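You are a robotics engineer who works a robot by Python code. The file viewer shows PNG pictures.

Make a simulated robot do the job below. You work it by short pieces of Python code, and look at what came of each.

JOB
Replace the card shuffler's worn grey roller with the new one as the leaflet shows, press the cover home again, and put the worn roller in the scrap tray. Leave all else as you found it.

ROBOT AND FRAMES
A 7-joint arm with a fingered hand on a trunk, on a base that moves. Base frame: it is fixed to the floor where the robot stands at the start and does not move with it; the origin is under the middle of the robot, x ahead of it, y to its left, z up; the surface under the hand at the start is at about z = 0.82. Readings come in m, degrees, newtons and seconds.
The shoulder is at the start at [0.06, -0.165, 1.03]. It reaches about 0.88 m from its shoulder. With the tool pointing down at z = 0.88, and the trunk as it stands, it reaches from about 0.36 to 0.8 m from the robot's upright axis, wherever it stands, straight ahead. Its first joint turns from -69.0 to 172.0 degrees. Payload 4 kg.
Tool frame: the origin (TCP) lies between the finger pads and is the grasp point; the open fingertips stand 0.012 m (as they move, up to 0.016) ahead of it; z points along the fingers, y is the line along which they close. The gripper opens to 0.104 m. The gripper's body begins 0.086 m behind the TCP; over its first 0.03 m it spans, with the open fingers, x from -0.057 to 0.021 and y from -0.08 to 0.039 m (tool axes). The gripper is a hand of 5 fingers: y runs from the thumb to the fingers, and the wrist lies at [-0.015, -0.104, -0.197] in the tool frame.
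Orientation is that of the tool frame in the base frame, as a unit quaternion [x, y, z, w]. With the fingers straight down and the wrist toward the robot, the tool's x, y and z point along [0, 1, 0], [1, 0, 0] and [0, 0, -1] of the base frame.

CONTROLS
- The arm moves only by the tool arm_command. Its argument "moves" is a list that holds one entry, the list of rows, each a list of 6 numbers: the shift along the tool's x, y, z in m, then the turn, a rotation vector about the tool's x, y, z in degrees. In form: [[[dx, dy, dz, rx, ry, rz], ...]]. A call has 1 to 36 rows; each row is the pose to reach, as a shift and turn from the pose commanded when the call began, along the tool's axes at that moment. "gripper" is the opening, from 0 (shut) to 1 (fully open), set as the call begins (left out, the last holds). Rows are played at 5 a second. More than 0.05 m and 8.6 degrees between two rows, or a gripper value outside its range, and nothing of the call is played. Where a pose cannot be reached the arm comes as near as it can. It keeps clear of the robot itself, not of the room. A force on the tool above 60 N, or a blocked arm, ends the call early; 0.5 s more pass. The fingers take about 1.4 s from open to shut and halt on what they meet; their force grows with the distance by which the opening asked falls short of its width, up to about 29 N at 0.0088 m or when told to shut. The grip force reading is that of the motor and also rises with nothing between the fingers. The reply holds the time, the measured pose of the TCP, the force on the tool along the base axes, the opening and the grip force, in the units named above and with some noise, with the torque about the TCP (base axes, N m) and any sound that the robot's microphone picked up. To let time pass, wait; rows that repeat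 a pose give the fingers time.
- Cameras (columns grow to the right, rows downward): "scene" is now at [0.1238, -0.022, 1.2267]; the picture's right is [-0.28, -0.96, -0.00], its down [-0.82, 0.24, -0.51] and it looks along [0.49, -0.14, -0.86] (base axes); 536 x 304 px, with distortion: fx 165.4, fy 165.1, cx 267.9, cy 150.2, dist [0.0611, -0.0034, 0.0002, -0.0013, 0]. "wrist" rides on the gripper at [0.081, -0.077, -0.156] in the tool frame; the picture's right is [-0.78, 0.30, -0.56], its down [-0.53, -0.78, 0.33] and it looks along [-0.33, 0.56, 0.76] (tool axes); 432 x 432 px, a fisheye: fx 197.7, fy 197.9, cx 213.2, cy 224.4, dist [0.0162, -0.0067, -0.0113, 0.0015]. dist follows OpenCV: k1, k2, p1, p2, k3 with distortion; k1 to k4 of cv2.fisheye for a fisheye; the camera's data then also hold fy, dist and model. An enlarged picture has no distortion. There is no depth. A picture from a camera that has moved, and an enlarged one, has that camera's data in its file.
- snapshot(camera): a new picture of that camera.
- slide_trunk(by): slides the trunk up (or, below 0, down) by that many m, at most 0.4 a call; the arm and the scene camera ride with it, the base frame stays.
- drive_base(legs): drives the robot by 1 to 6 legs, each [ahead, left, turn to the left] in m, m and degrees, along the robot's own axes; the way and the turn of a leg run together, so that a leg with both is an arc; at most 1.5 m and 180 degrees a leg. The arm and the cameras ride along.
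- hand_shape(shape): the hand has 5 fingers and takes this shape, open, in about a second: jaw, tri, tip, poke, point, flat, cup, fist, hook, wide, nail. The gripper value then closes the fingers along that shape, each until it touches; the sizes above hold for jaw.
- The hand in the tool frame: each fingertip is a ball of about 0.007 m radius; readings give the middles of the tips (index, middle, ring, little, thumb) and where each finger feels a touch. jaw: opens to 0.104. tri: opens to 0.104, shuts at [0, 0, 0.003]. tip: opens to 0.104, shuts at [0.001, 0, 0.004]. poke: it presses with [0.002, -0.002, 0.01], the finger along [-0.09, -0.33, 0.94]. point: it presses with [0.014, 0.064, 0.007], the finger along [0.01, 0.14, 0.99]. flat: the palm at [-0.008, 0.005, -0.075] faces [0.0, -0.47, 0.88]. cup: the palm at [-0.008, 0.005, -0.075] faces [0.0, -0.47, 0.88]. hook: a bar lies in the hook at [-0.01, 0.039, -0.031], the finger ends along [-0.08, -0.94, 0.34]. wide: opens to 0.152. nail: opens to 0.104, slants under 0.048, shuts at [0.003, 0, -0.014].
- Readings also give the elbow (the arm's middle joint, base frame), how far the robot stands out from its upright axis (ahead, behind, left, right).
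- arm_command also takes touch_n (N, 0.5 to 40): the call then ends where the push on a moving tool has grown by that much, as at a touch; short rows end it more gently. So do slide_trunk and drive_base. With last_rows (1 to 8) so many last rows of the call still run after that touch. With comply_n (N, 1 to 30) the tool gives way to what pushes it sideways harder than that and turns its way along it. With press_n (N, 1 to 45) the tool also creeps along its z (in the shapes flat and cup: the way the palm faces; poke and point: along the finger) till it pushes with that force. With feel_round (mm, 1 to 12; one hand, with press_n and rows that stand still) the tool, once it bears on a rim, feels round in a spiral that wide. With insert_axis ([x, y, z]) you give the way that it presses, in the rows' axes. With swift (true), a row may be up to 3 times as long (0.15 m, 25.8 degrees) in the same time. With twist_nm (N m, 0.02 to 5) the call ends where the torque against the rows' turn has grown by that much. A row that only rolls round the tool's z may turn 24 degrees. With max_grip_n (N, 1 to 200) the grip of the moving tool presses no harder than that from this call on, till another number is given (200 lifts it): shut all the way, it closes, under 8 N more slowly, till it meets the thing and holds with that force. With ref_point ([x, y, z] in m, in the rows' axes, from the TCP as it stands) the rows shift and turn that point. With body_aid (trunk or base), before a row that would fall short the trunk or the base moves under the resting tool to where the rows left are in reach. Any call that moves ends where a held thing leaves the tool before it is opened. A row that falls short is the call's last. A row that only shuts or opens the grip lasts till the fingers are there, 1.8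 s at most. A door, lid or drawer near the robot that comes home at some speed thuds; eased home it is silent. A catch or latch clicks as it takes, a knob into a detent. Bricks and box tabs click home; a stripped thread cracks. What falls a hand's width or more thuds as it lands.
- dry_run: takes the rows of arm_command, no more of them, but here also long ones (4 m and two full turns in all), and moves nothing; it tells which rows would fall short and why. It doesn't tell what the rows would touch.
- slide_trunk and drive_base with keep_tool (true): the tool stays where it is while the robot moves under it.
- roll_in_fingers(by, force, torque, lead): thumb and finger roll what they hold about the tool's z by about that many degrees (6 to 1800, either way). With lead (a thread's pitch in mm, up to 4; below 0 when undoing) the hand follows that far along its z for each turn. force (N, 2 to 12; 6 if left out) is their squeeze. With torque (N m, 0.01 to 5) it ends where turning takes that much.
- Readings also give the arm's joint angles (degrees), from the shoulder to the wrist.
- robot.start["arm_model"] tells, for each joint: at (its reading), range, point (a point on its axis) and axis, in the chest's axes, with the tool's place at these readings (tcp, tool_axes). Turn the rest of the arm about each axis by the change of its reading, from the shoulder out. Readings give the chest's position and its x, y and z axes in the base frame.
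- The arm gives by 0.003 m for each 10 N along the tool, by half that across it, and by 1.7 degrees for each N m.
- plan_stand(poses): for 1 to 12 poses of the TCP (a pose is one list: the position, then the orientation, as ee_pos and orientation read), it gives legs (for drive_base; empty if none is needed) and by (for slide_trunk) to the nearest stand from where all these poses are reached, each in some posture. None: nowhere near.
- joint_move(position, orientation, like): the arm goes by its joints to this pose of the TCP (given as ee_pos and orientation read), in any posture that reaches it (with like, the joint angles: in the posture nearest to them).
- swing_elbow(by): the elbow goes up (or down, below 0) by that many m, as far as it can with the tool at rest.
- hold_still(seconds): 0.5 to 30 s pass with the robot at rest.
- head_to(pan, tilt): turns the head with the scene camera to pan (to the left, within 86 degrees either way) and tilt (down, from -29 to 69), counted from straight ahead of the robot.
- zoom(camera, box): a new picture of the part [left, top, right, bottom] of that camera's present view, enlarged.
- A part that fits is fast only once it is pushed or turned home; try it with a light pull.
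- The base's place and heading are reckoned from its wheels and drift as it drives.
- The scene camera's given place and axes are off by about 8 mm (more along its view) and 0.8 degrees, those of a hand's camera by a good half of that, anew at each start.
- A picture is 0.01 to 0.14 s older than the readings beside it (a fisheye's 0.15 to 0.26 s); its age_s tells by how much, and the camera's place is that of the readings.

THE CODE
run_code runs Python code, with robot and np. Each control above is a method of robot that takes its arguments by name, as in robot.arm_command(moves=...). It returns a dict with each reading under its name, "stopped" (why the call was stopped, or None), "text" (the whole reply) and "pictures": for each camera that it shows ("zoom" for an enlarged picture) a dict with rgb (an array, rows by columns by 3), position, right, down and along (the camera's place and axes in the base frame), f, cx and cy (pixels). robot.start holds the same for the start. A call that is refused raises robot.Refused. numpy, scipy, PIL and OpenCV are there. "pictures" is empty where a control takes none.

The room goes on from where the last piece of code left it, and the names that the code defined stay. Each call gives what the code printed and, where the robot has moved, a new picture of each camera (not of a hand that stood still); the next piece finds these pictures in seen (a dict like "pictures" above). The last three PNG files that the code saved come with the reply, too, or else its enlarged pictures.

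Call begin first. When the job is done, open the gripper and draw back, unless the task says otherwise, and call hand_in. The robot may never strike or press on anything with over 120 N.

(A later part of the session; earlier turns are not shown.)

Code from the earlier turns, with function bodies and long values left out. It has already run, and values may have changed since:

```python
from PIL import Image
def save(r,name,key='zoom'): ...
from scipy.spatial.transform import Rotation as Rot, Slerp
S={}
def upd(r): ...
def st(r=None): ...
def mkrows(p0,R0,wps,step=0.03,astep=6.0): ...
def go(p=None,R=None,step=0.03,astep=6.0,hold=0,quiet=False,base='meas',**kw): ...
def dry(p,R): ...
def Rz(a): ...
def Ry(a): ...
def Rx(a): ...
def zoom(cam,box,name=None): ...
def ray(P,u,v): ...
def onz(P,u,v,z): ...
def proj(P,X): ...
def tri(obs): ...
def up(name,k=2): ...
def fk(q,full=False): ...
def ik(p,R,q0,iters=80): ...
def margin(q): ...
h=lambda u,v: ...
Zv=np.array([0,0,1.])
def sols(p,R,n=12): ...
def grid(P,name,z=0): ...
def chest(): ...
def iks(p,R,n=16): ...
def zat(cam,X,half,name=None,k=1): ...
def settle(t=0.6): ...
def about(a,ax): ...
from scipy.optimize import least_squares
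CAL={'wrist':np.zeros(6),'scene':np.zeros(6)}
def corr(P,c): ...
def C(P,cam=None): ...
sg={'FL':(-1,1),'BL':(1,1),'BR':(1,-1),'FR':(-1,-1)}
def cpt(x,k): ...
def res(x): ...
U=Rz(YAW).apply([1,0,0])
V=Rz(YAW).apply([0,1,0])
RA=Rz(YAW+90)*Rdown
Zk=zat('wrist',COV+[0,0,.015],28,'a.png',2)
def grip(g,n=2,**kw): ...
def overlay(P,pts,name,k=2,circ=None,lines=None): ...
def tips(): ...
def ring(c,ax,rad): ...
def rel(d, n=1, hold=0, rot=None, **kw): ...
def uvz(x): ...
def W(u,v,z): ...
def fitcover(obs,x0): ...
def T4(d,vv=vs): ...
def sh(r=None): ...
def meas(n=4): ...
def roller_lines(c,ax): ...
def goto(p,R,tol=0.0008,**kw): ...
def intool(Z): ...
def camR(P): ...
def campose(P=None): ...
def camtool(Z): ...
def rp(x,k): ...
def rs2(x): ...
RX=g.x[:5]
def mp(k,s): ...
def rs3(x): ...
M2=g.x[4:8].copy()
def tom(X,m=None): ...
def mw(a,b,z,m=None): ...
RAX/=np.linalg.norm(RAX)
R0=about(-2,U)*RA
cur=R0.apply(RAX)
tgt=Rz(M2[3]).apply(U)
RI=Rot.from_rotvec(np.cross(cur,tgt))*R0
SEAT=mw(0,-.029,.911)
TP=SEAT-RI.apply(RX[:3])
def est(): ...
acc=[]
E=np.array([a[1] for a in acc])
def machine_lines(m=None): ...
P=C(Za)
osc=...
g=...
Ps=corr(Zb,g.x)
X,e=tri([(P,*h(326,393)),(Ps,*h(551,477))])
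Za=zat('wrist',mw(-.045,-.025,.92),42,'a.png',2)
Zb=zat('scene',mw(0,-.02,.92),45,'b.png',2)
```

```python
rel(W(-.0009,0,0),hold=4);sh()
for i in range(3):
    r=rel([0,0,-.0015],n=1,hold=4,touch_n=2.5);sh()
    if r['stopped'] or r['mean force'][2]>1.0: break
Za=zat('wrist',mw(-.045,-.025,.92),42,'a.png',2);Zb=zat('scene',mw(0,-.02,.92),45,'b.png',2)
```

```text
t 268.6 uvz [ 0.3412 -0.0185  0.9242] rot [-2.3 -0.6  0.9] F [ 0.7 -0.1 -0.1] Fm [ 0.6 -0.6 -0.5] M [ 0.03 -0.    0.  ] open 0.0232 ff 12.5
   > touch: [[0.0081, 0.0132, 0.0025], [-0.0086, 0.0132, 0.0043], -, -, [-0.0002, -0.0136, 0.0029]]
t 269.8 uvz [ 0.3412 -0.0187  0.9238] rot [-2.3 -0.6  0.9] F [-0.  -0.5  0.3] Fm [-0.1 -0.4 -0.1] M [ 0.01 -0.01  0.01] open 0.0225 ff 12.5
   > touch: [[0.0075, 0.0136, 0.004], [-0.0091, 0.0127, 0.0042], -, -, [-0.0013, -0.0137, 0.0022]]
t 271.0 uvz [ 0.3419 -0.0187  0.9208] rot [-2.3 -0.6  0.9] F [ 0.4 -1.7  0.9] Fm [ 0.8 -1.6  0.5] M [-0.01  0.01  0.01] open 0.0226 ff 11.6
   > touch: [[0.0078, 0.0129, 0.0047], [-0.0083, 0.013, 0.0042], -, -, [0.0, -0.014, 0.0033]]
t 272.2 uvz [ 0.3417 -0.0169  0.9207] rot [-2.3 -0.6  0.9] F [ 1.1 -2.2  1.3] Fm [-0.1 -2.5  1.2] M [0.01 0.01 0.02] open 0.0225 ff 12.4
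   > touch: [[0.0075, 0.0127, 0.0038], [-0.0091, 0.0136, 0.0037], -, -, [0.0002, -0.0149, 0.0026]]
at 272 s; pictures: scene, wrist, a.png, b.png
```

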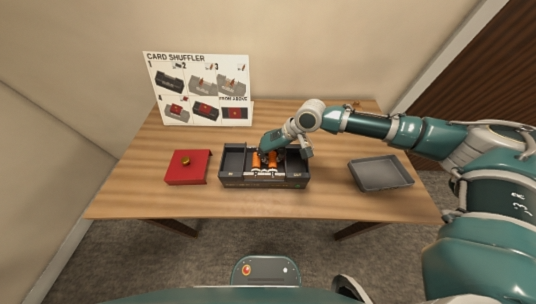

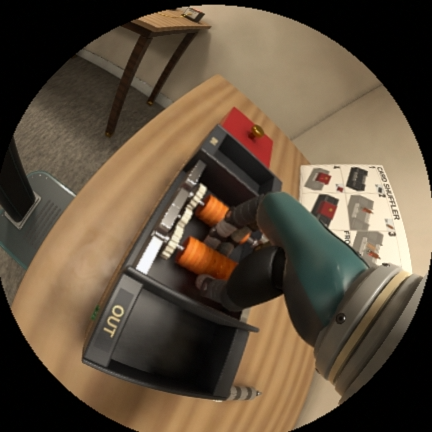

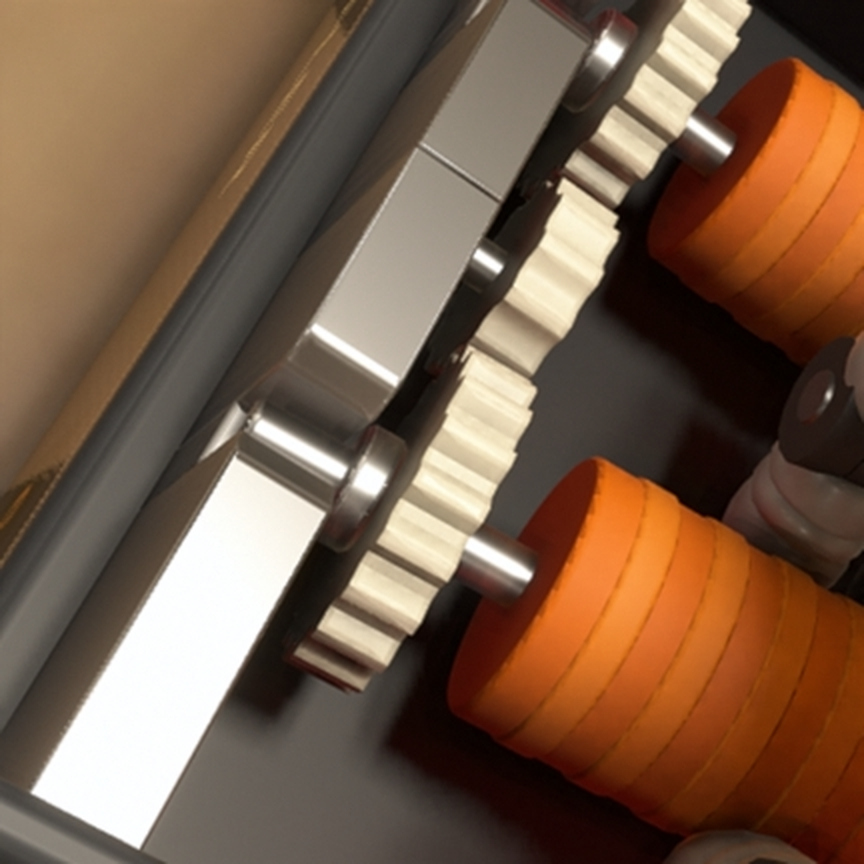

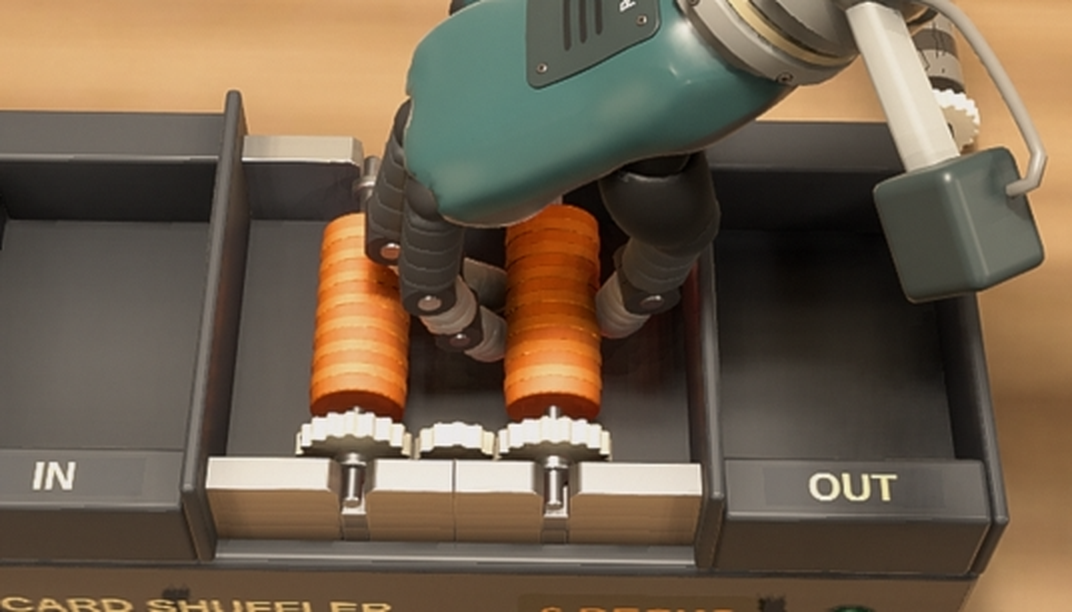

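```python
rel(W(0,-.001,0),hold=4);sh()
for i in range(3):
    r=rel([0,0,-.0012],n=1,hold=4);sh()
    if r['stopped'] or r['mean force'][2]>2.5: break
Za=zat('wrist',mw(-.045,-.025,.92),42,'a.png',2);Zb=zat('scene',mw(0,-.02,.92),45,'b.png',2)
```

```text
t 273.3 uvz [ 0.3416 -0.0195  0.9196] rot [-2.3 -0.6  0.9] F [-0.4 -0.2 -0.8] Fm [-0.  -0.9 -0.8] M [ 0.06 -0.   -0.05] open 0.0223 ff 11.8
   > touch: [[0.0095, 0.0136, 0.0043], [-0.0088, 0.0132, 0.0044], -, -, [-0.0001, -0.0141, 0.0023]]
t 274.4 uvz [ 0.3416 -0.0193  0.9188] rot [-2.3 -0.6  0.9] F [ 0.1 -0.2  0.7] Fm [-0.1 -0.3 -0.4] M [-0.02  0.   -0.04] open 0.0223 ff 11.8
   > touch: [[0.0093, 0.0134, 0.0037], [-0.009, 0.0126, 0.004], -, -, [-0.0006, -0.0136, 0.0024]]
t 275.5 uvz [ 0.3431 -0.0195  0.9161] rot [-2.2 -0.5  0.9] F [-0.8 -0.9 -0.5] Fm [ 0.2 -0.2 -0.3] M [-0.03  0.06  0.  ] open 0.0223 ff 12.3
   > touch: [[0.0097, 0.0133, 0.0047], [-0.0091, 0.0128, 0.0045], -, -, [0.0008, -0.0149, 0.0027]]
t 276.6 uvz [ 0.3431 -0.0195  0.9157] rot [-2.2 -0.5  0.9] F [-1.1  0.5 -1.6] Fm [-0.  0. -0.] M [0.03 0.04 0.01] open 0.0223 ff 11.8
   > touch: [[0.009, 0.0136, 0.0032], [-0.0093, 0.013, 0.0039], -, -, [0.0004, -0.0137, 0.0031]]
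at 277 s; pictures: scene, wrist, a.png, b.png
```

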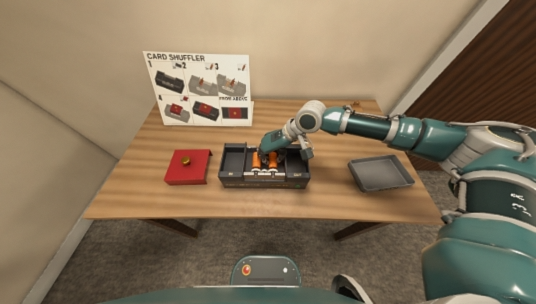

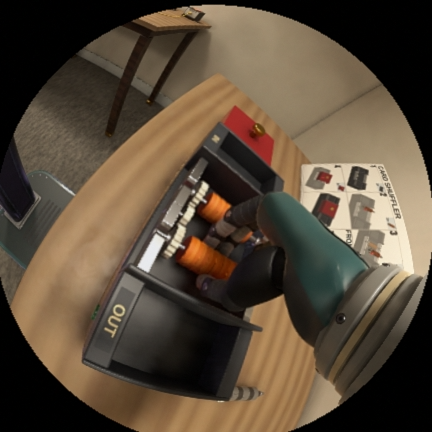

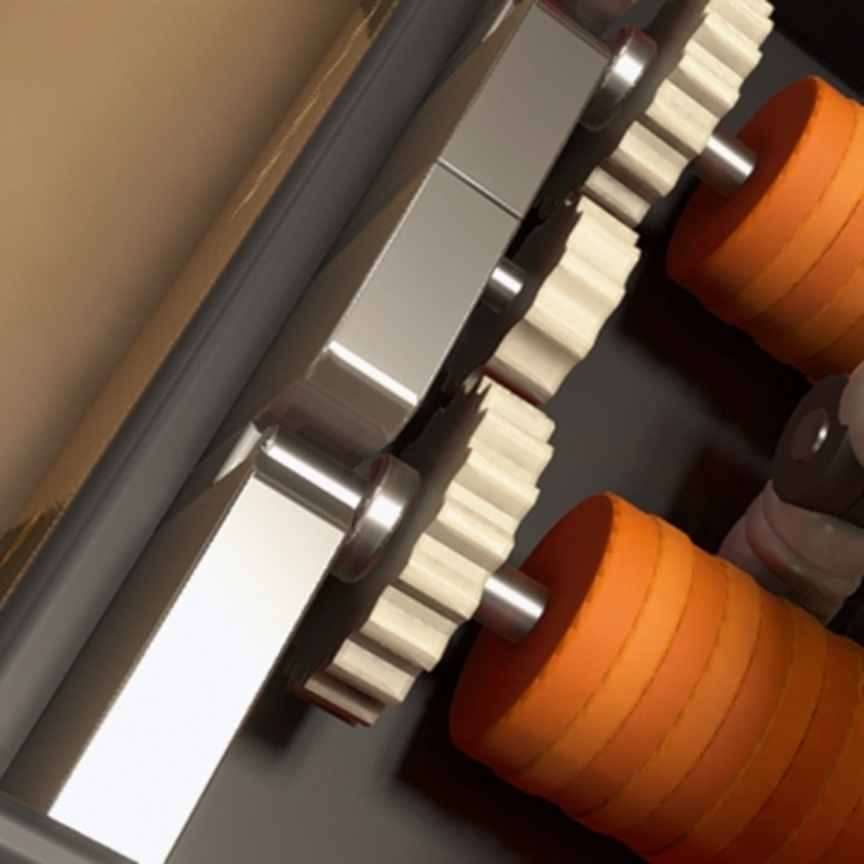

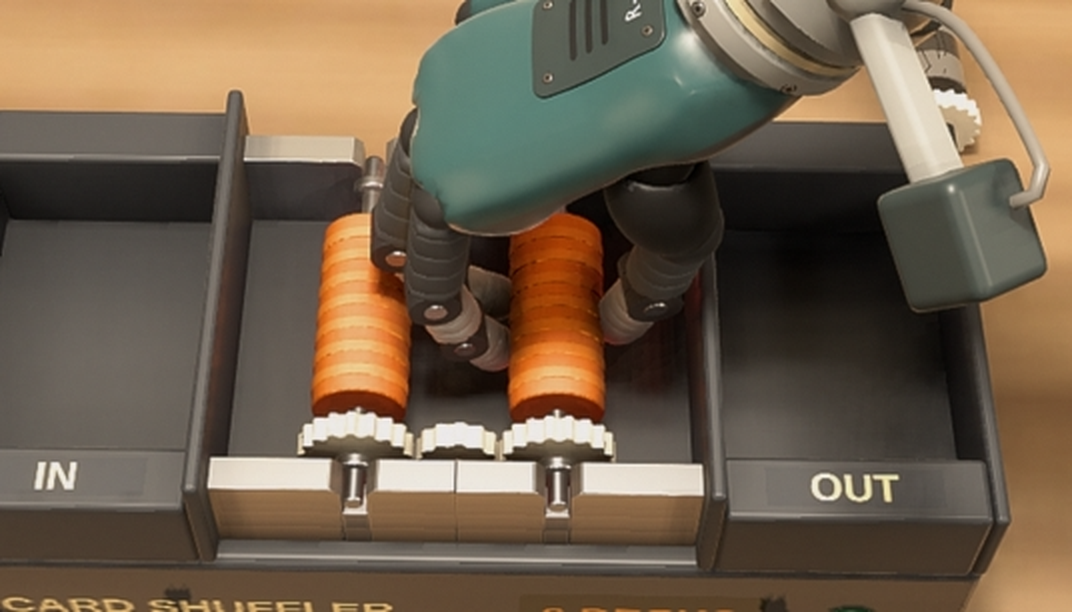

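```python
for i in range(6):
    r=rel([0,0,-.001],n=1,hold=4);sh()
    if r['stopped'] or r['mean force'][2]>3.5: break
Za=zat('wrist',mw(-.045,-.025,.92),42,'a.png',2);Zb=zat('scene',mw(0,-.02,.92),45,'b.png',2)
```

```text
t 277.7 uvz [ 0.3421 -0.0204  0.9161] rot [-2.3 -0.6  0.9] F [-0.  -0.2  0. ] Fm [ 0.  -0.8  0.1] M [-0.01  0.06 -0.03] open 0.0223 ff 12.0
   > touch: [[0.0088, 0.0131, 0.0042], [-0.0081, 0.0134, 0.0039], -, -, [0.0, -0.0145, 0.0027]]
t 278.8 uvz [ 0.3424 -0.0208  0.9139] rot [-2.2 -0.5  0.9] F [ 0.3 -1.   1. ] Fm [ 0.7 -0.4  0.2] M [0.   0.   0.01] open 0.0225 ff 12.0
   > touch: [[0.0087, 0.0127, 0.004], [-0.0077, 0.0127, 0.0034], -, -, [-0.0002, -0.0141, 0.0031]]
t 279.9 uvz [ 0.3424 -0.0207  0.9134] rot [-2.3 -0.6  0.9] F [ 0.  -0.1  2.3] Fm [ 0.2 -0.   2.7] M [-0.03  0.03 -0.03] open 0.0239 ff 12.3
   > touch: [[0.0088, 0.0136, 0.0023], [-0.0078, 0.0127, 0.0031], -, -, [0.0, -0.0133, 0.0028]]
t 281.0 uvz [ 0.3414 -0.0191  0.9141] rot [-2.1 -0.6  0.9] F [-0.4 -0.5  5.1] Fm [ 0.  -0.7  5.2] M [ 0.02 -0.    0.01] open 0.0241 ff 11.7
   > touch: [[0.0091, 0.0128, 0.0023], [-0.0085, 0.0136, 0.0029], -, -, [0.0001, -0.0135, 0.0027]]
at 281 s; pictures: scene, wrist, a.png, b.png
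```

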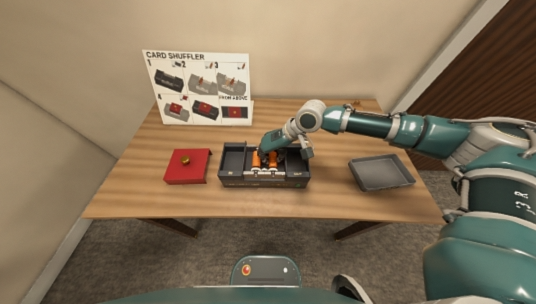

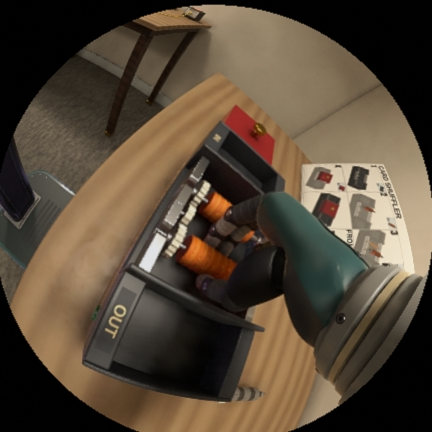

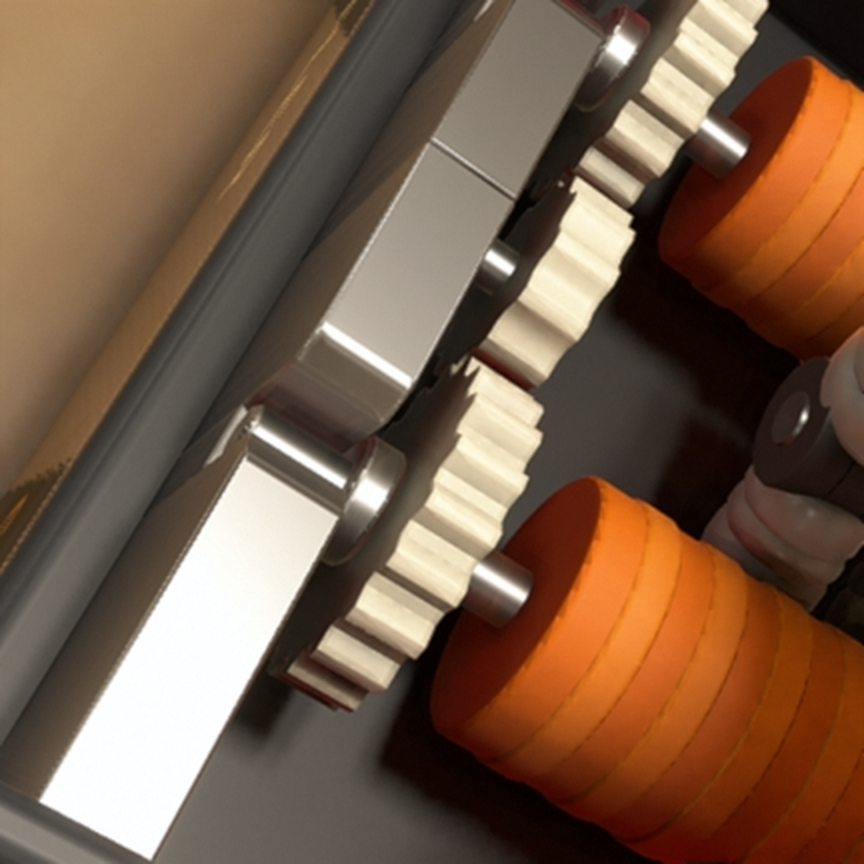

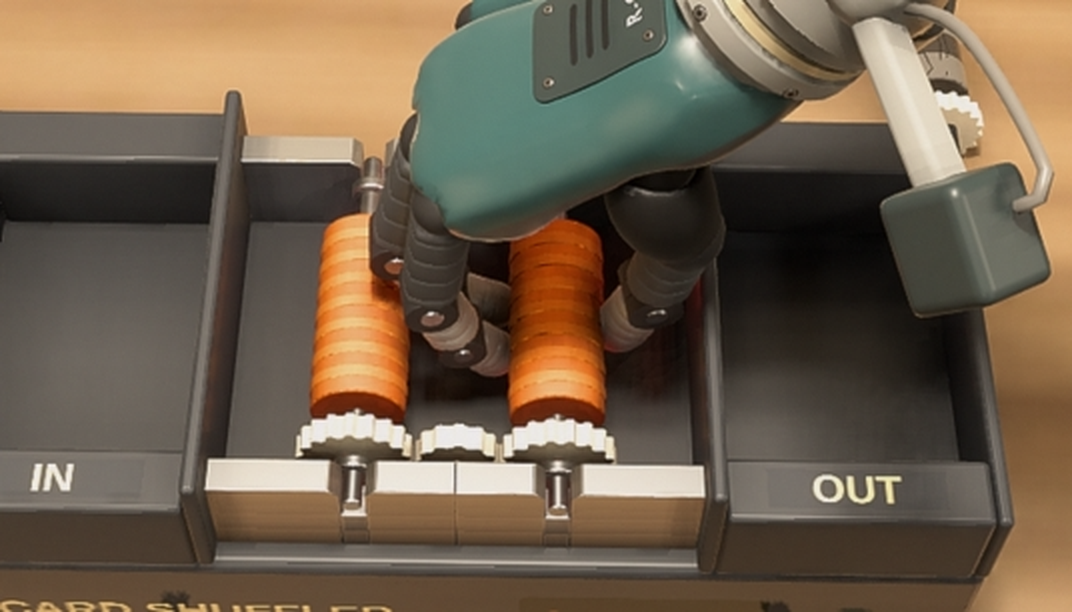

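```python
rel([0,0,.0012],hold=2);sh()
grip(0.305,3);sh()
r=rel([0,0,.012],n=6,hold=1,touch_n=3);sh()
if not r['stopped']:
    r=rel([0,0,.06],n=8,hold=1);sh()
    go(W(.40,-.02,1.02),Rz(-35)*about(-15,U)*RA,quiet=True);settle()
    Za=zat('wrist',mw(0,-.005,.912),52,'a.png',2)
    go(W(.44,-.06,1.03),RA,quiet=True);settle()
    Zb=zat('scene',mw(0,0,.915),42,'b.png',2)
```

```text
t 281.7 uvz [ 0.3414 -0.0191  0.9142] rot [-2.1 -0.6  0.9] F [-0.1 -0.9  4.3] Fm [-0.1 -1.4  3.8] M [-0.01 -0.03 -0.02] open 0.0241 ff 11.9
   > touch: [[0.0086, 0.0135, 0.0029], [-0.0077, 0.0132, 0.0039], -, -, [0.0001, -0.0143, 0.0029]]
t 283.7 uvz [ 0.3414 -0.0193  0.9142] rot [-2.1 -0.6  0.9] F [-0.4 -0.  -0.1] Fm [ 0.  -0.2  0.1] M [-0.01 -0.01  0.04] open 0.031 ff 0.1
t 285.3 uvz [ 0.3427 -0.0208  0.9239] rot [-2.1 -0.6  0.9] F [ 0.3 -0.1  0.4] Fm  M [-0.02 -0.02 -0.02] open 0.0298 ff 0.0
t 287.4 uvz [ 0.3428 -0.0198  0.9858] rot [-2.1 -0.6  0.9] F [-0.4 -0.1  0.2] Fm  M [ 0.01  0.01 -0.01] open 0.0298 ff 0.1
at 292 s; pictures: scene, wrist, a.png, b.png
```

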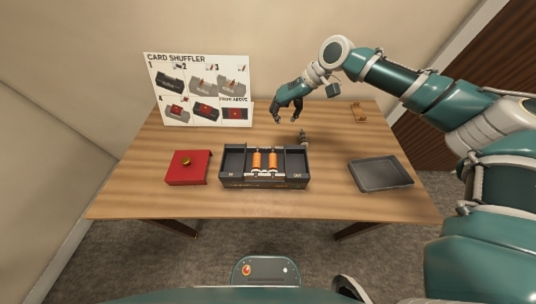

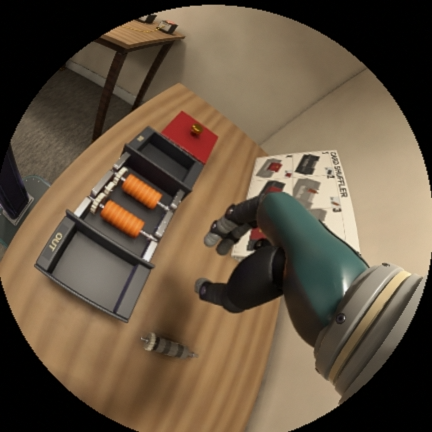

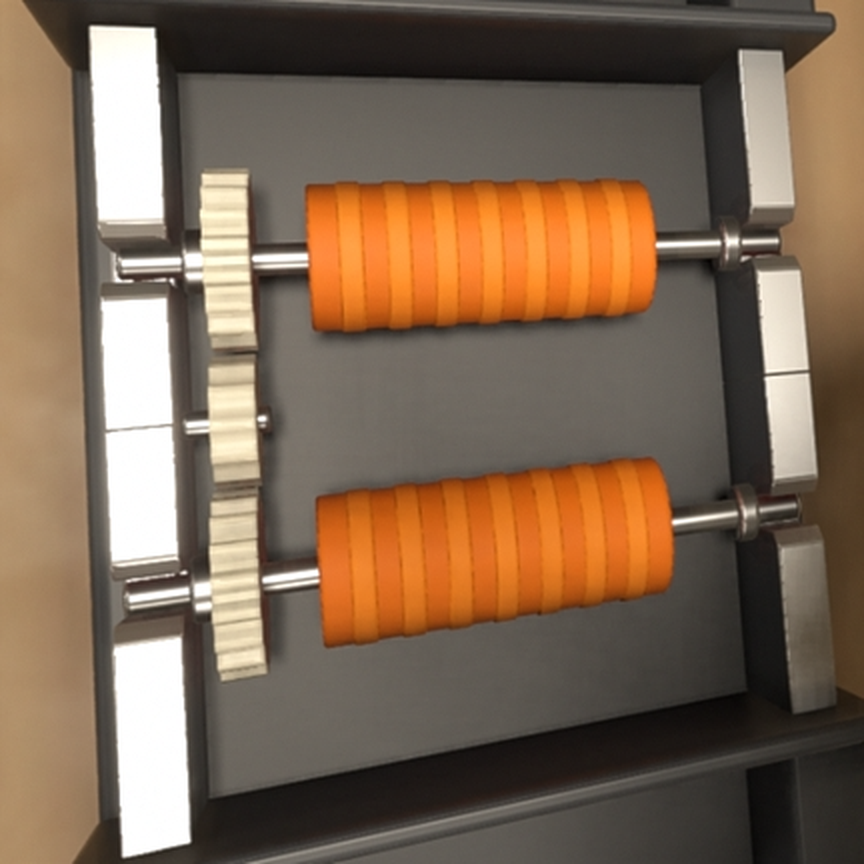

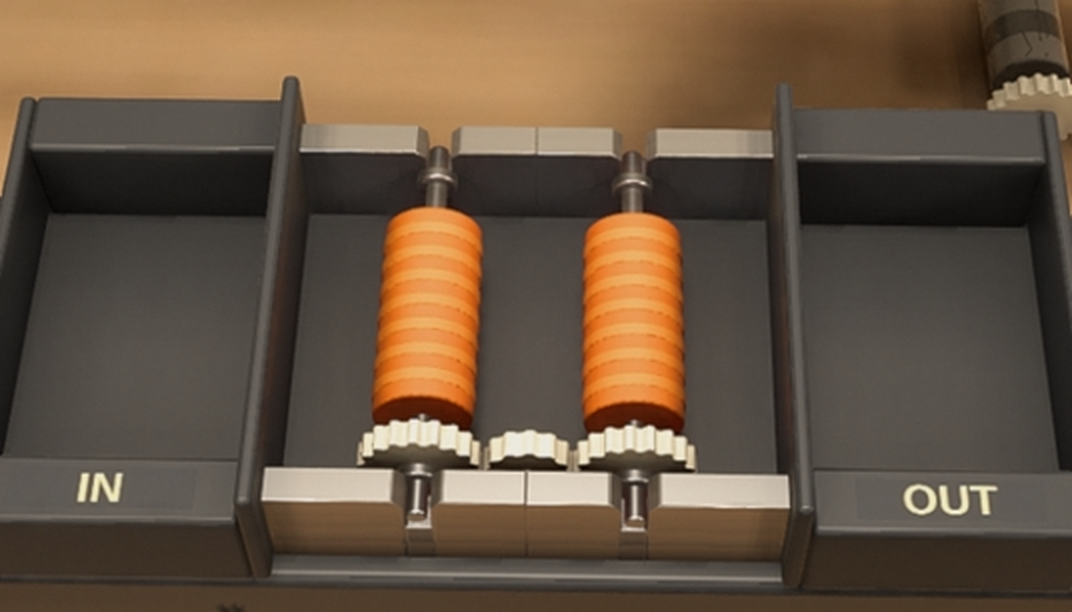

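```python
Zdone=Za
grip(0.55,2)
CP=W(.35,.305,.865)
vc=[]
for p,R in [(W(.36,.27,1.01),RA),(W(.39,.26,1.0),Rz(-30)*RA),(W(.38,.31,1.0),about(-22,U)*RA),(W(.38,.24,0.99),about(12,V)*about(-5,U)*RA)]:
    go(p,R,quiet=True);settle();vc.append(zat('wrist',CP,70))
for i,n in enumerate('ab'):
    Image.fromarray(np.hstack([v['rgb'] for v in vc[2*i:2*i+2]])).resize((1728,864),Image.LANCZOS).save(n+'2.png')
```

```text
at 304 s; pictures: scene, wrist, a2.png, b2.png
```

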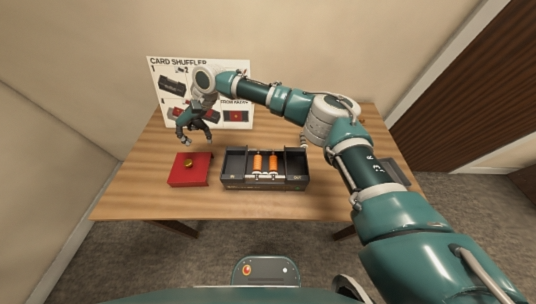

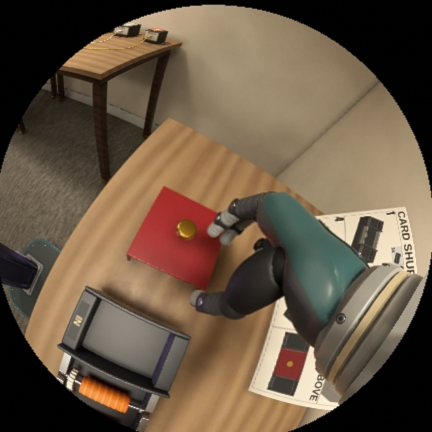

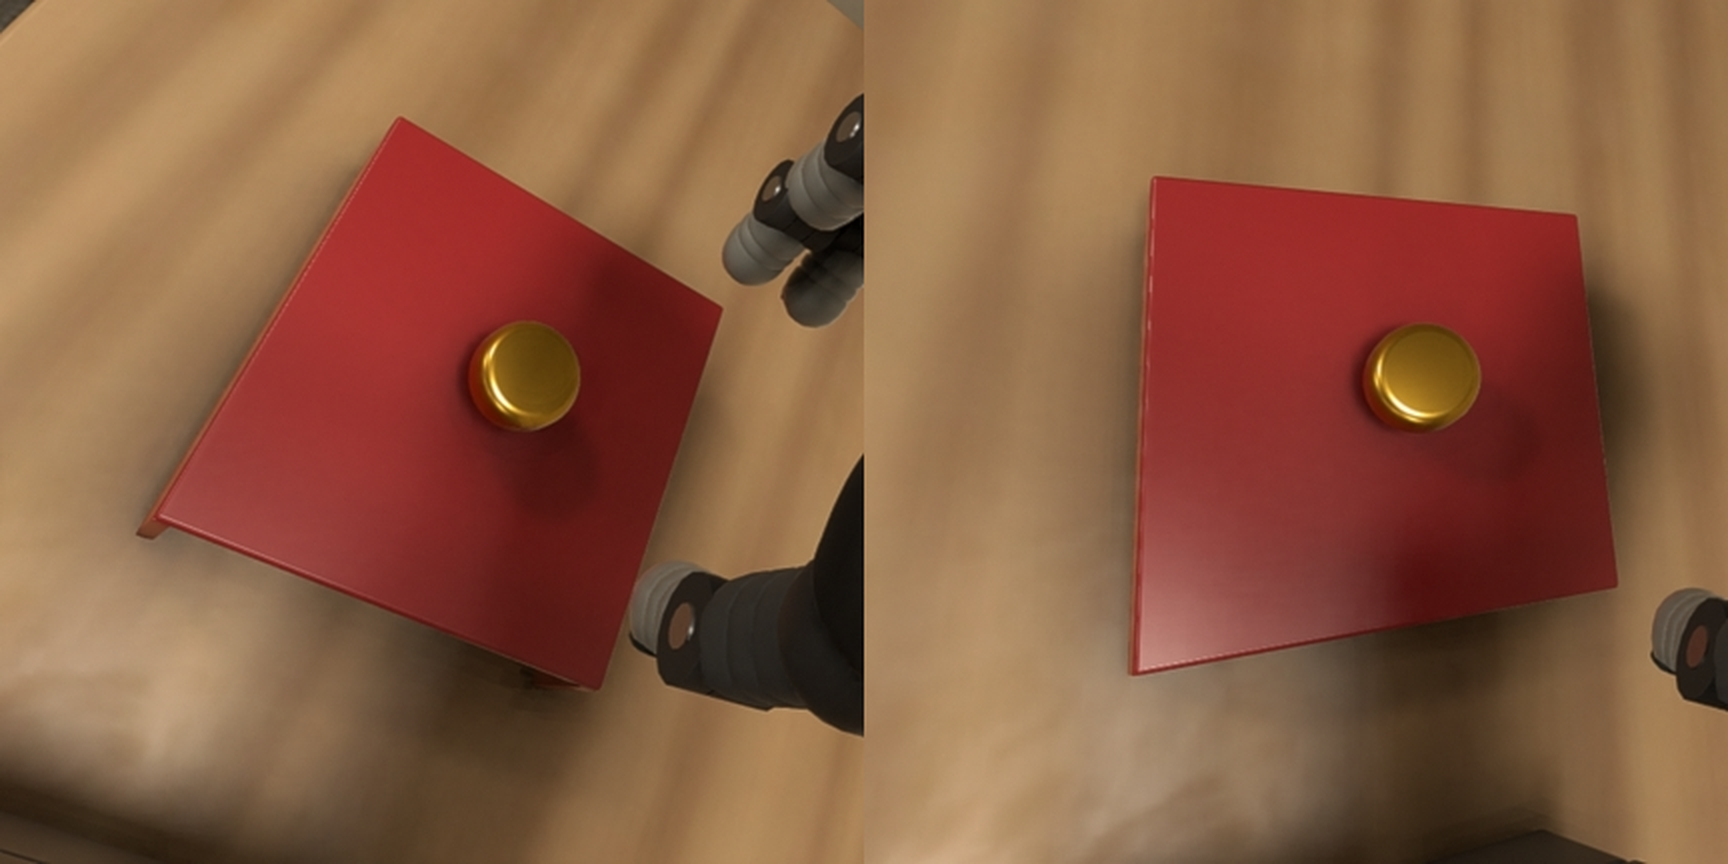

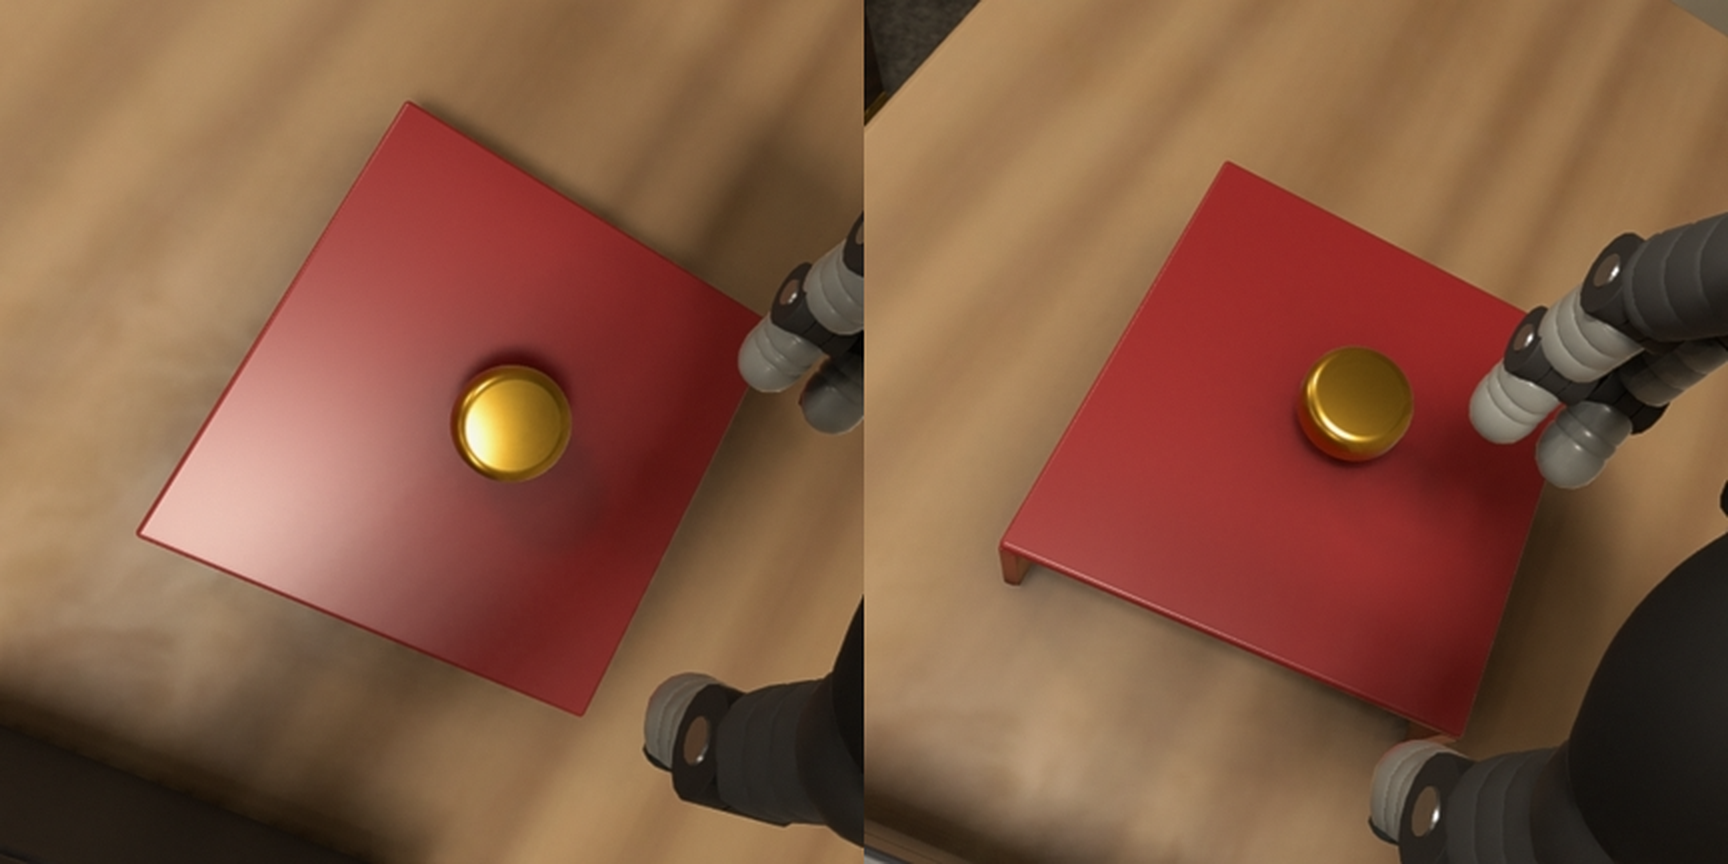

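```python
FC={0:{'FL':(400,116),'BL':(723,309),'BR':(599,689),'FR':(156,516)},1:{'FL':(1153,176),'BL':(1577,215),'BR':(1618,585),'FR':(1134,673)},
2:{'FL':(407,100),'BR':(583,716),'FR':(136,534)},3:{'FL':(1227,160),'BR':(1465,736),'FR':(1000,545)}}
def rs4(x):
    o=[]
    for i,d in FC.items():
        for k,(u,v) in d.items():
            X=W(*(x[:3]+Rz(x[3]).apply([sg[k][0]*x[4]/2,sg[k][1]*x[5]/2,0])))+x[6+3*i:9+3*i]
            o+=list((proj(C(vc[i]),X)-h(u-864*(i%2),v))/0.7)
    return np.r_[o,x[6:]/.0008]
g=least_squares(rs4,np.r_[.35,.305,.865,0,.134,.139,np.zeros(12)],x_scale=np.r_[.001,.001,.001,.3,[.001]*14]);print(g.x[:6],g.fun.round(1))
CV=g.x[:6].copy()
print('knob',T4({0:(531,370),1:(1425,371),2:(513,425),3:(1360,393)},vc))
print('skirt bottom FR',T4({0:(136,534),1:(1129,673),3:(1003,582)},vc))
print('skirt bottom FR in',T4({0:(152,540),3:(1019,586)},vc))
# knob profile from the earlier side view
P=C(Zk);overlay(P,[],'a.png',2,None,[ring(np.array([.3275,-.0928,z]),Zv,r_) for z,r_ in [(.9647,.0125),(.961,.0158),(.955,.0158),(.9361,.007)]])
```

```text
[0.3515 0.3068 0.8642 2.4504 0.1358 0.1383] [-0.6  0.6  0.4 -0.9  1.6  0.1 -0.1  0.1 -0.3  0.5 -0.8  0.1  0.2  0.2  0.1 -0.4  0.3 -0.4  0.2  0.4 -0.2 -0.2  0.2  0.2 -1.5  0.8  0.6 -0.7 -1.8  0.  -1.2
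  0.9  0.2  0.8 -0.1 -0.4 -0.6  1.   0.2  0.9]
knob (array([0.3505, 0.3064, 0.8957]), [0.0018, 0.0009, 0.0006, 0.0011])
skirt bottom FR (array([0.2859, 0.2347, 0.8137]), [0.0014, 0.0014, 0.0003])
skirt bottom FR in (array([0.2897, 0.2357, 0.8101]), [0.0009, 0.0009])
at 304 s; pictures: a.png
```

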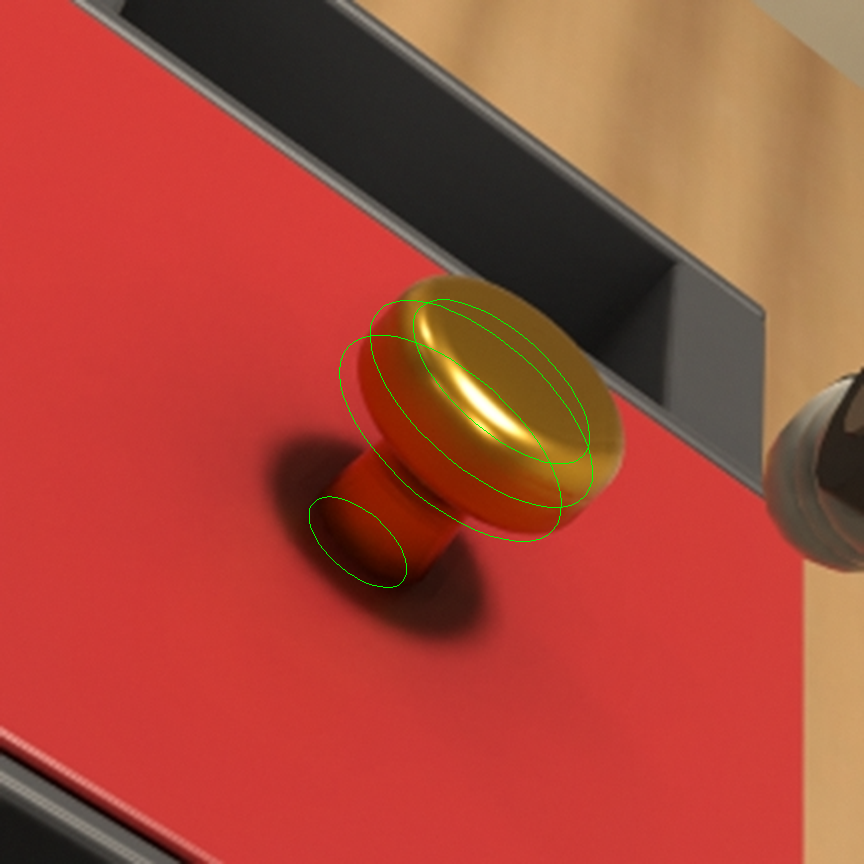

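```python
RCV=Rz(CV[3])*RA
KT=W(.3513,.3066,.8918)
def precise(T,R,heights,final=0.0,step=0.003,touch=2.5):
    go(T+[0,0,heights[0]],R,quiet=True,hold=2);E=[est()-[0,0,heights[0]]]
    for a,b in zip(heights[:-1],heights[1:]):
        rel([0,0,b-a],n=2,hold=2);E.append(est()-[0,0,b])
    E=np.array(E[1:]);print('offsets mm',(np.array([uvz(e-T) for e in E])*1000).round(1).tolist())
    rel(T-E.mean(0),hold=1)
    d=heights[-1]-final
    if d>0: rel([0,0,-d],n=int(np.ceil(d/step)),hold=2,touch_n=touch)
    sh();print('err',(uvz(est()-T-[0,0,final])*1000).round(1))
precise(KT,RCV,[.05,.04,.035,.03,.025])
Za=zat('wrist',S['p'],50,'a.png',2);Zb=zat('scene',S['p'],40,'b.png',2)
```

```text
offsets mm [[-0.9, -0.5, 0.2], [-1.3, -1.2, 0.3], [-0.1, -0.2, 0.7], [0.3, -1.3, -0.4]]
t 311.9 uvz [0.3532 0.3062 0.8906] rot [-0.   0.1  2.3] F [-0.1  0.2  0. ] Fm [-0.2  0.1 -0.1] M [-0.    0.01 -0.01] open 0.0566 ff 0.0
err [ 1.6 -0.6 -0.7]
at 312 s; pictures: scene, wrist, a.png, b.png
```

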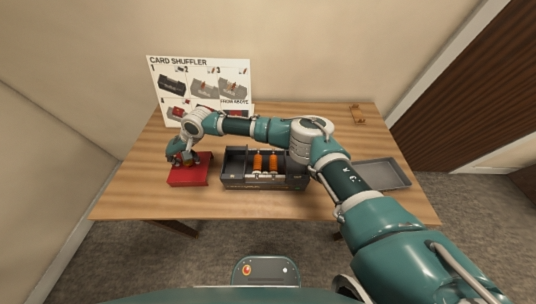

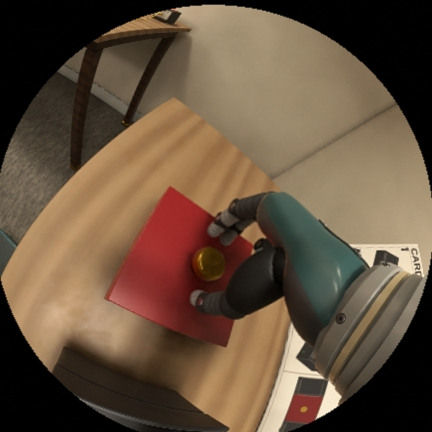

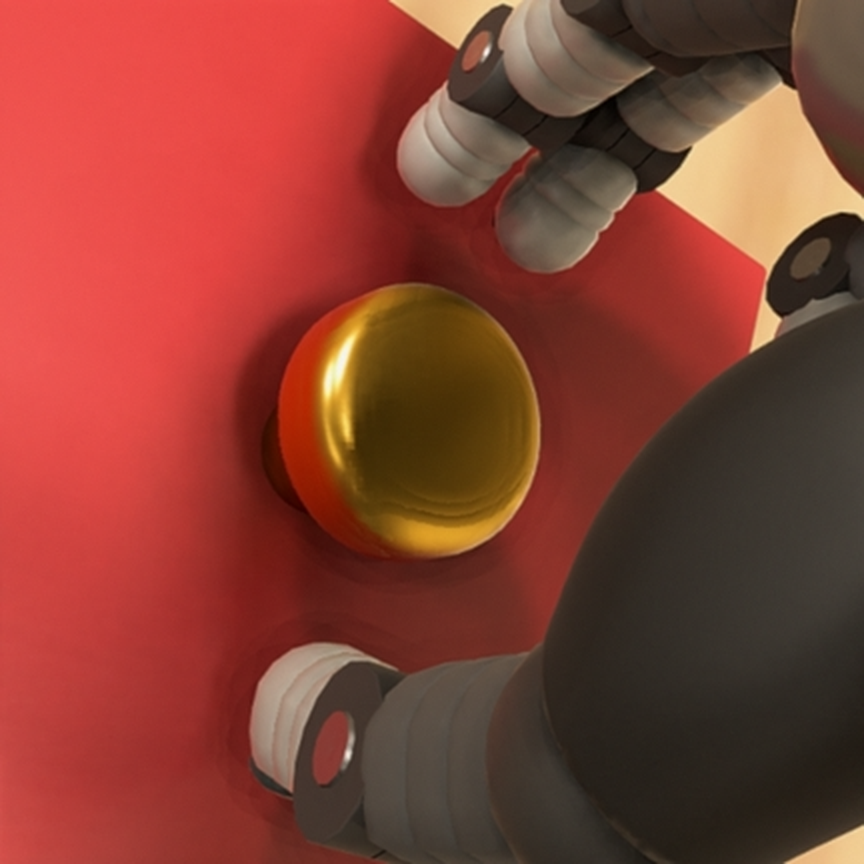

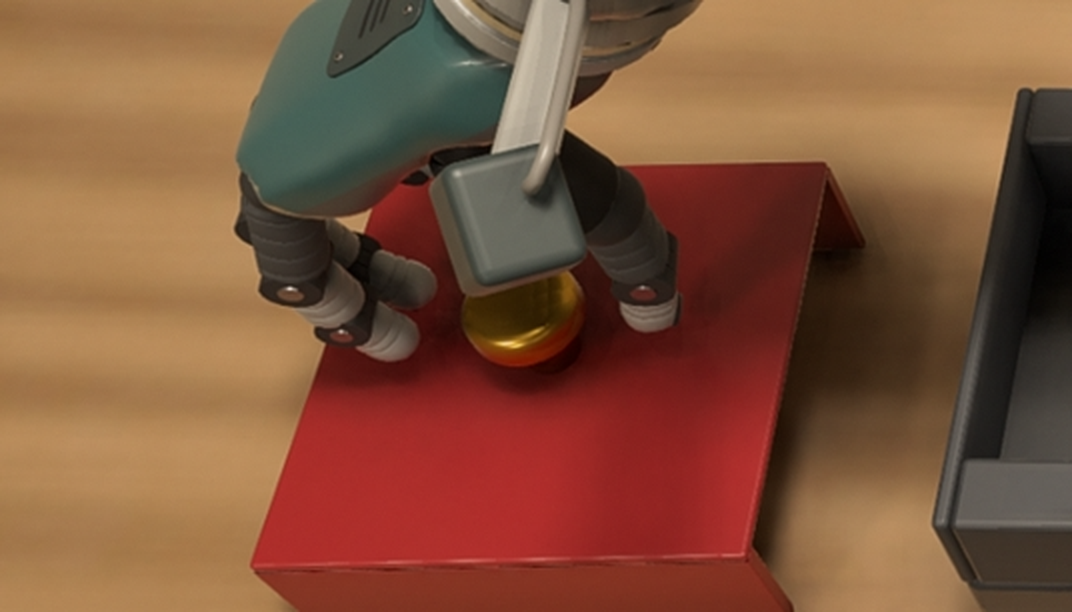

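```python
rel(W(-.0011,0,.0003),hold=2)
grip(0.36,2)
grip(0,4,max_grip_n=14);sh();print(S['r']['fingertips'])
settle(1.0);sh()
r=rel([0,0,.012],n=4,hold=3);sh();settle(1.5);sh();print(S['r']['fingertips'])
Za=zat('wrist',S['p']-[0,0,.02],110,'a.png',2);Zb=zat('scene',S['p']-[0,0,.02],50,'b.png',2)
```

```text
t 315.8 uvz [0.3506 0.3063 0.8914] rot [-0.1 -0.   2.3] F [1.  1.2 0.5] Fm [ 0.2 -0.1  0.1] M [-0.03  0.    0.02] open 0.0242 ff 9.7
   > touch: [[0.0076, 0.0143, 0.0041], [-0.0066, 0.0123, 0.0038], -, -, [0.001, -0.0161, 0.0035]]
[[0.0093, 0.0195, 0.004], [-0.0077, 0.0175, 0.0043], [-0.0252, -0.0068, -0.0616], [-0.0365, -0.0081, -0.0673], [-0.0009, -0.022, 0.0032]]
t 316.8 uvz [0.3505 0.3063 0.8915] rot [-0.1 -0.   2.3] F [0.8 0.4 1.7] Fm [0.5 0.3 0.9] M [ 0.04 -0.01 -0.01] open 0.024 ff 9.9
   > touch: [[0.008, 0.0136, 0.004], [-0.0055, 0.0123, 0.004], -, -, [0.0015, -0.0169, 0.0041]]
t 318.3 uvz [0.3515 0.3056 0.9042] rot [-0.1 -0.   2.3] F [-0.2  0.7 -1.2] Fm [-0.3  0.  -1.8] M [-0.03  0.    0.  ] open 0.0225 ff 13.8
   > touch: [[0.0075, 0.014, 0.0042], [-0.0064, 0.012, 0.0044], -, -, [0.0005, -0.0159, 0.0041]]
t 319.8 uvz [0.3514 0.3057 0.9041] rot [-0.1 -0.   2.3] F [ 0.3 -0.9 -2.1] Fm [ 0.   0.  -1.8] M [ 0.01 -0.02  0.  ] open 0.0226 ff 13.5
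   > touch: [[0.0079, 0.0143, 0.0033], [-0.0061, 0.0121, 0.0045], -, -, [0.0014, -0.0161, 0.0039]]
[[0.0077, 0.0189, 0.0036], [-0.0087, 0.0158, 0.0045], [-0.0251, -0.0031, -0.0664], [-0.0368, -0.005, -0.0711], [-0.0002, -0.0207, 0.0038]]
at 320 s; pictures: scene, wrist, a.png, b.png
```

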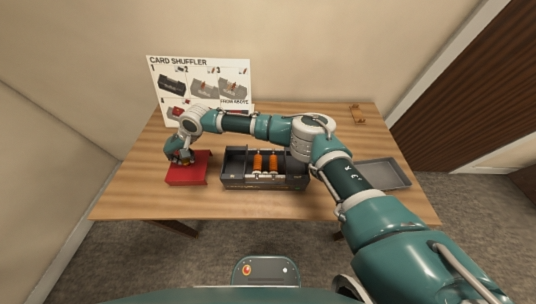

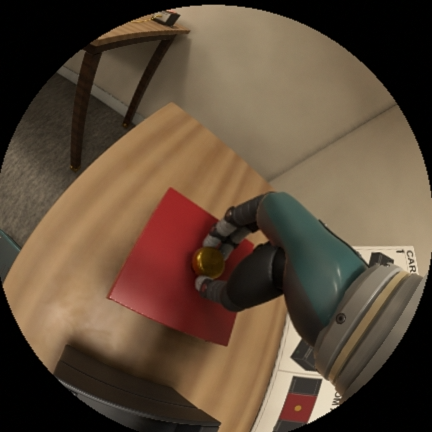

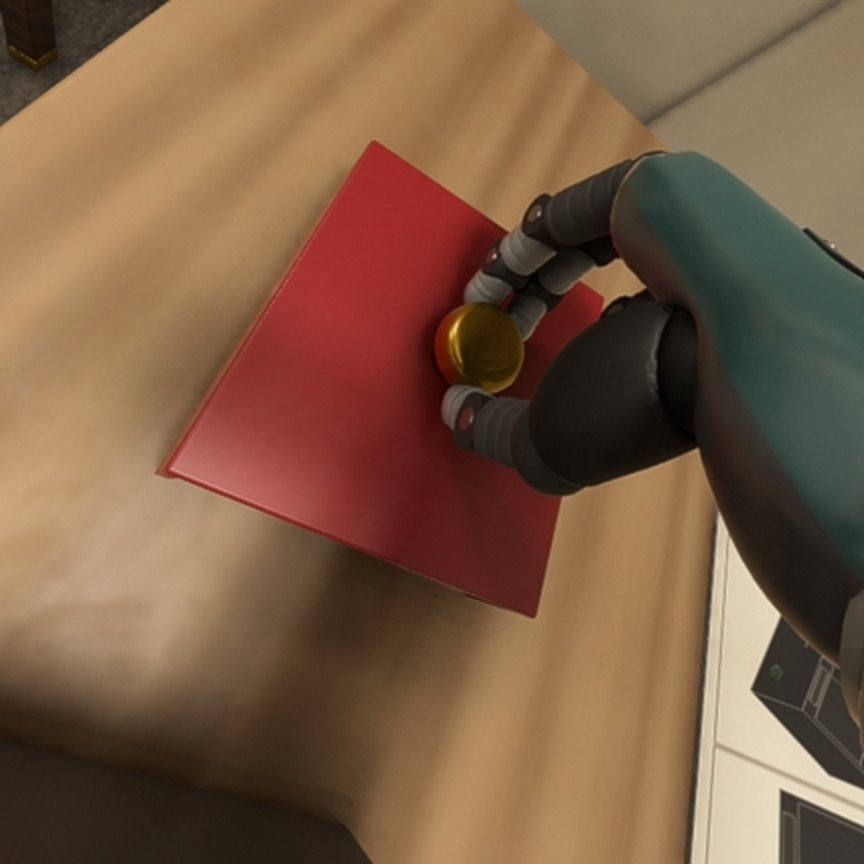

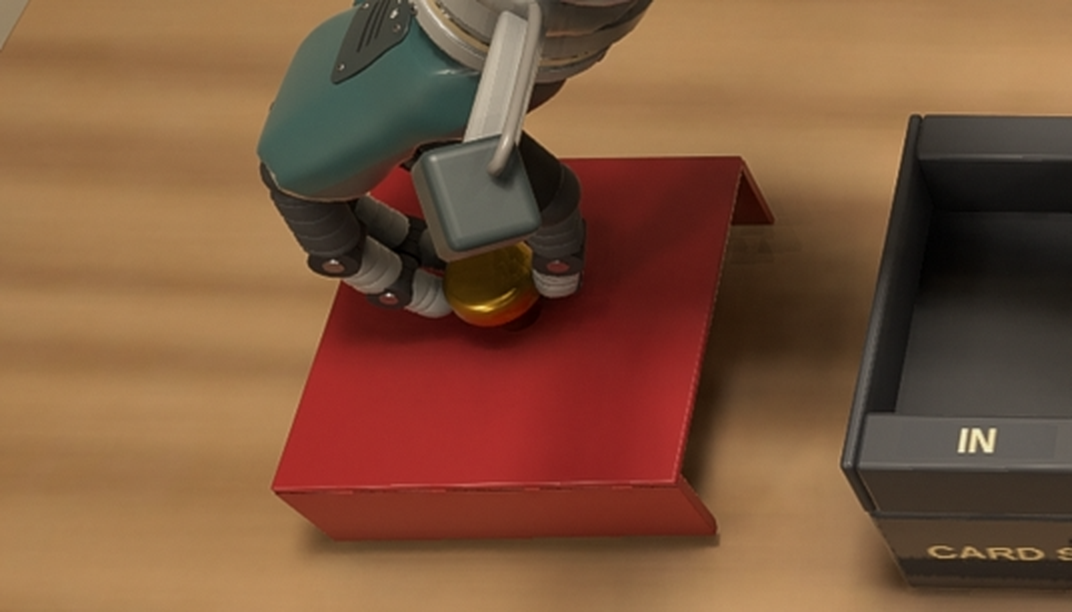

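```python
go(W(.3513,.3066,1.04),RCV,step=0.012,quiet=True);sh()
go(W(M2[0],M2[1],1.04),RA,step=0.012,quiet=True,hold=2);sh()
go(W(M2[0],M2[1],1.022),RA,step=0.006,quiet=True,hold=2,touch_n=2);settle();sh()
Za=zat('wrist',S['p']-[0,0,.03],100,'a.png',2);Zb=zat('scene',S['p']-[0,0,.06],45,'b.png',2)
```

```text
t 322.8 uvz [0.3511 0.3065 1.0406] rot [-0.1 -0.   2.3] F [-0.2  0.5 -1.9] Fm  M [0.02 0.02 0.02] open 0.0225 ff 14.3
   > touch: [[0.0066, 0.0142, 0.005], [-0.0051, 0.0119, 0.0038], -, -, [-0.0005, -0.0158, 0.0036]]
t 329.1 uvz [0.3435 0.0113 1.0379] rot [0.2 0.  0.2] F [-0.  -1.2 -1.5] Fm [-0.1  0.1 -1.9] M [-0.02  0.   -0.02] open 0.0218 ff 14.2
   > touch: [[0.0086, 0.0151, 0.0049], [-0.0043, 0.0123, 0.0041], -, -, [0.0009, -0.0159, 0.0033]]
t 330.8 uvz [0.3419 0.0115 1.0214] rot [0.2 0.  0.2] F [-0.2 -0.6 -1.5] Fm [-0.4  0.3 -1.7] M [ 0.   -0.01  0.02] open 0.021 ff 13.8
   > touch: [[0.0083, 0.0145, 0.0052], [-0.0047, 0.0115, 0.0046], -, -, [0.0028, -0.0162, 0.0045]]
at 331 s; pictures: scene, wrist, a.png, b.png
```

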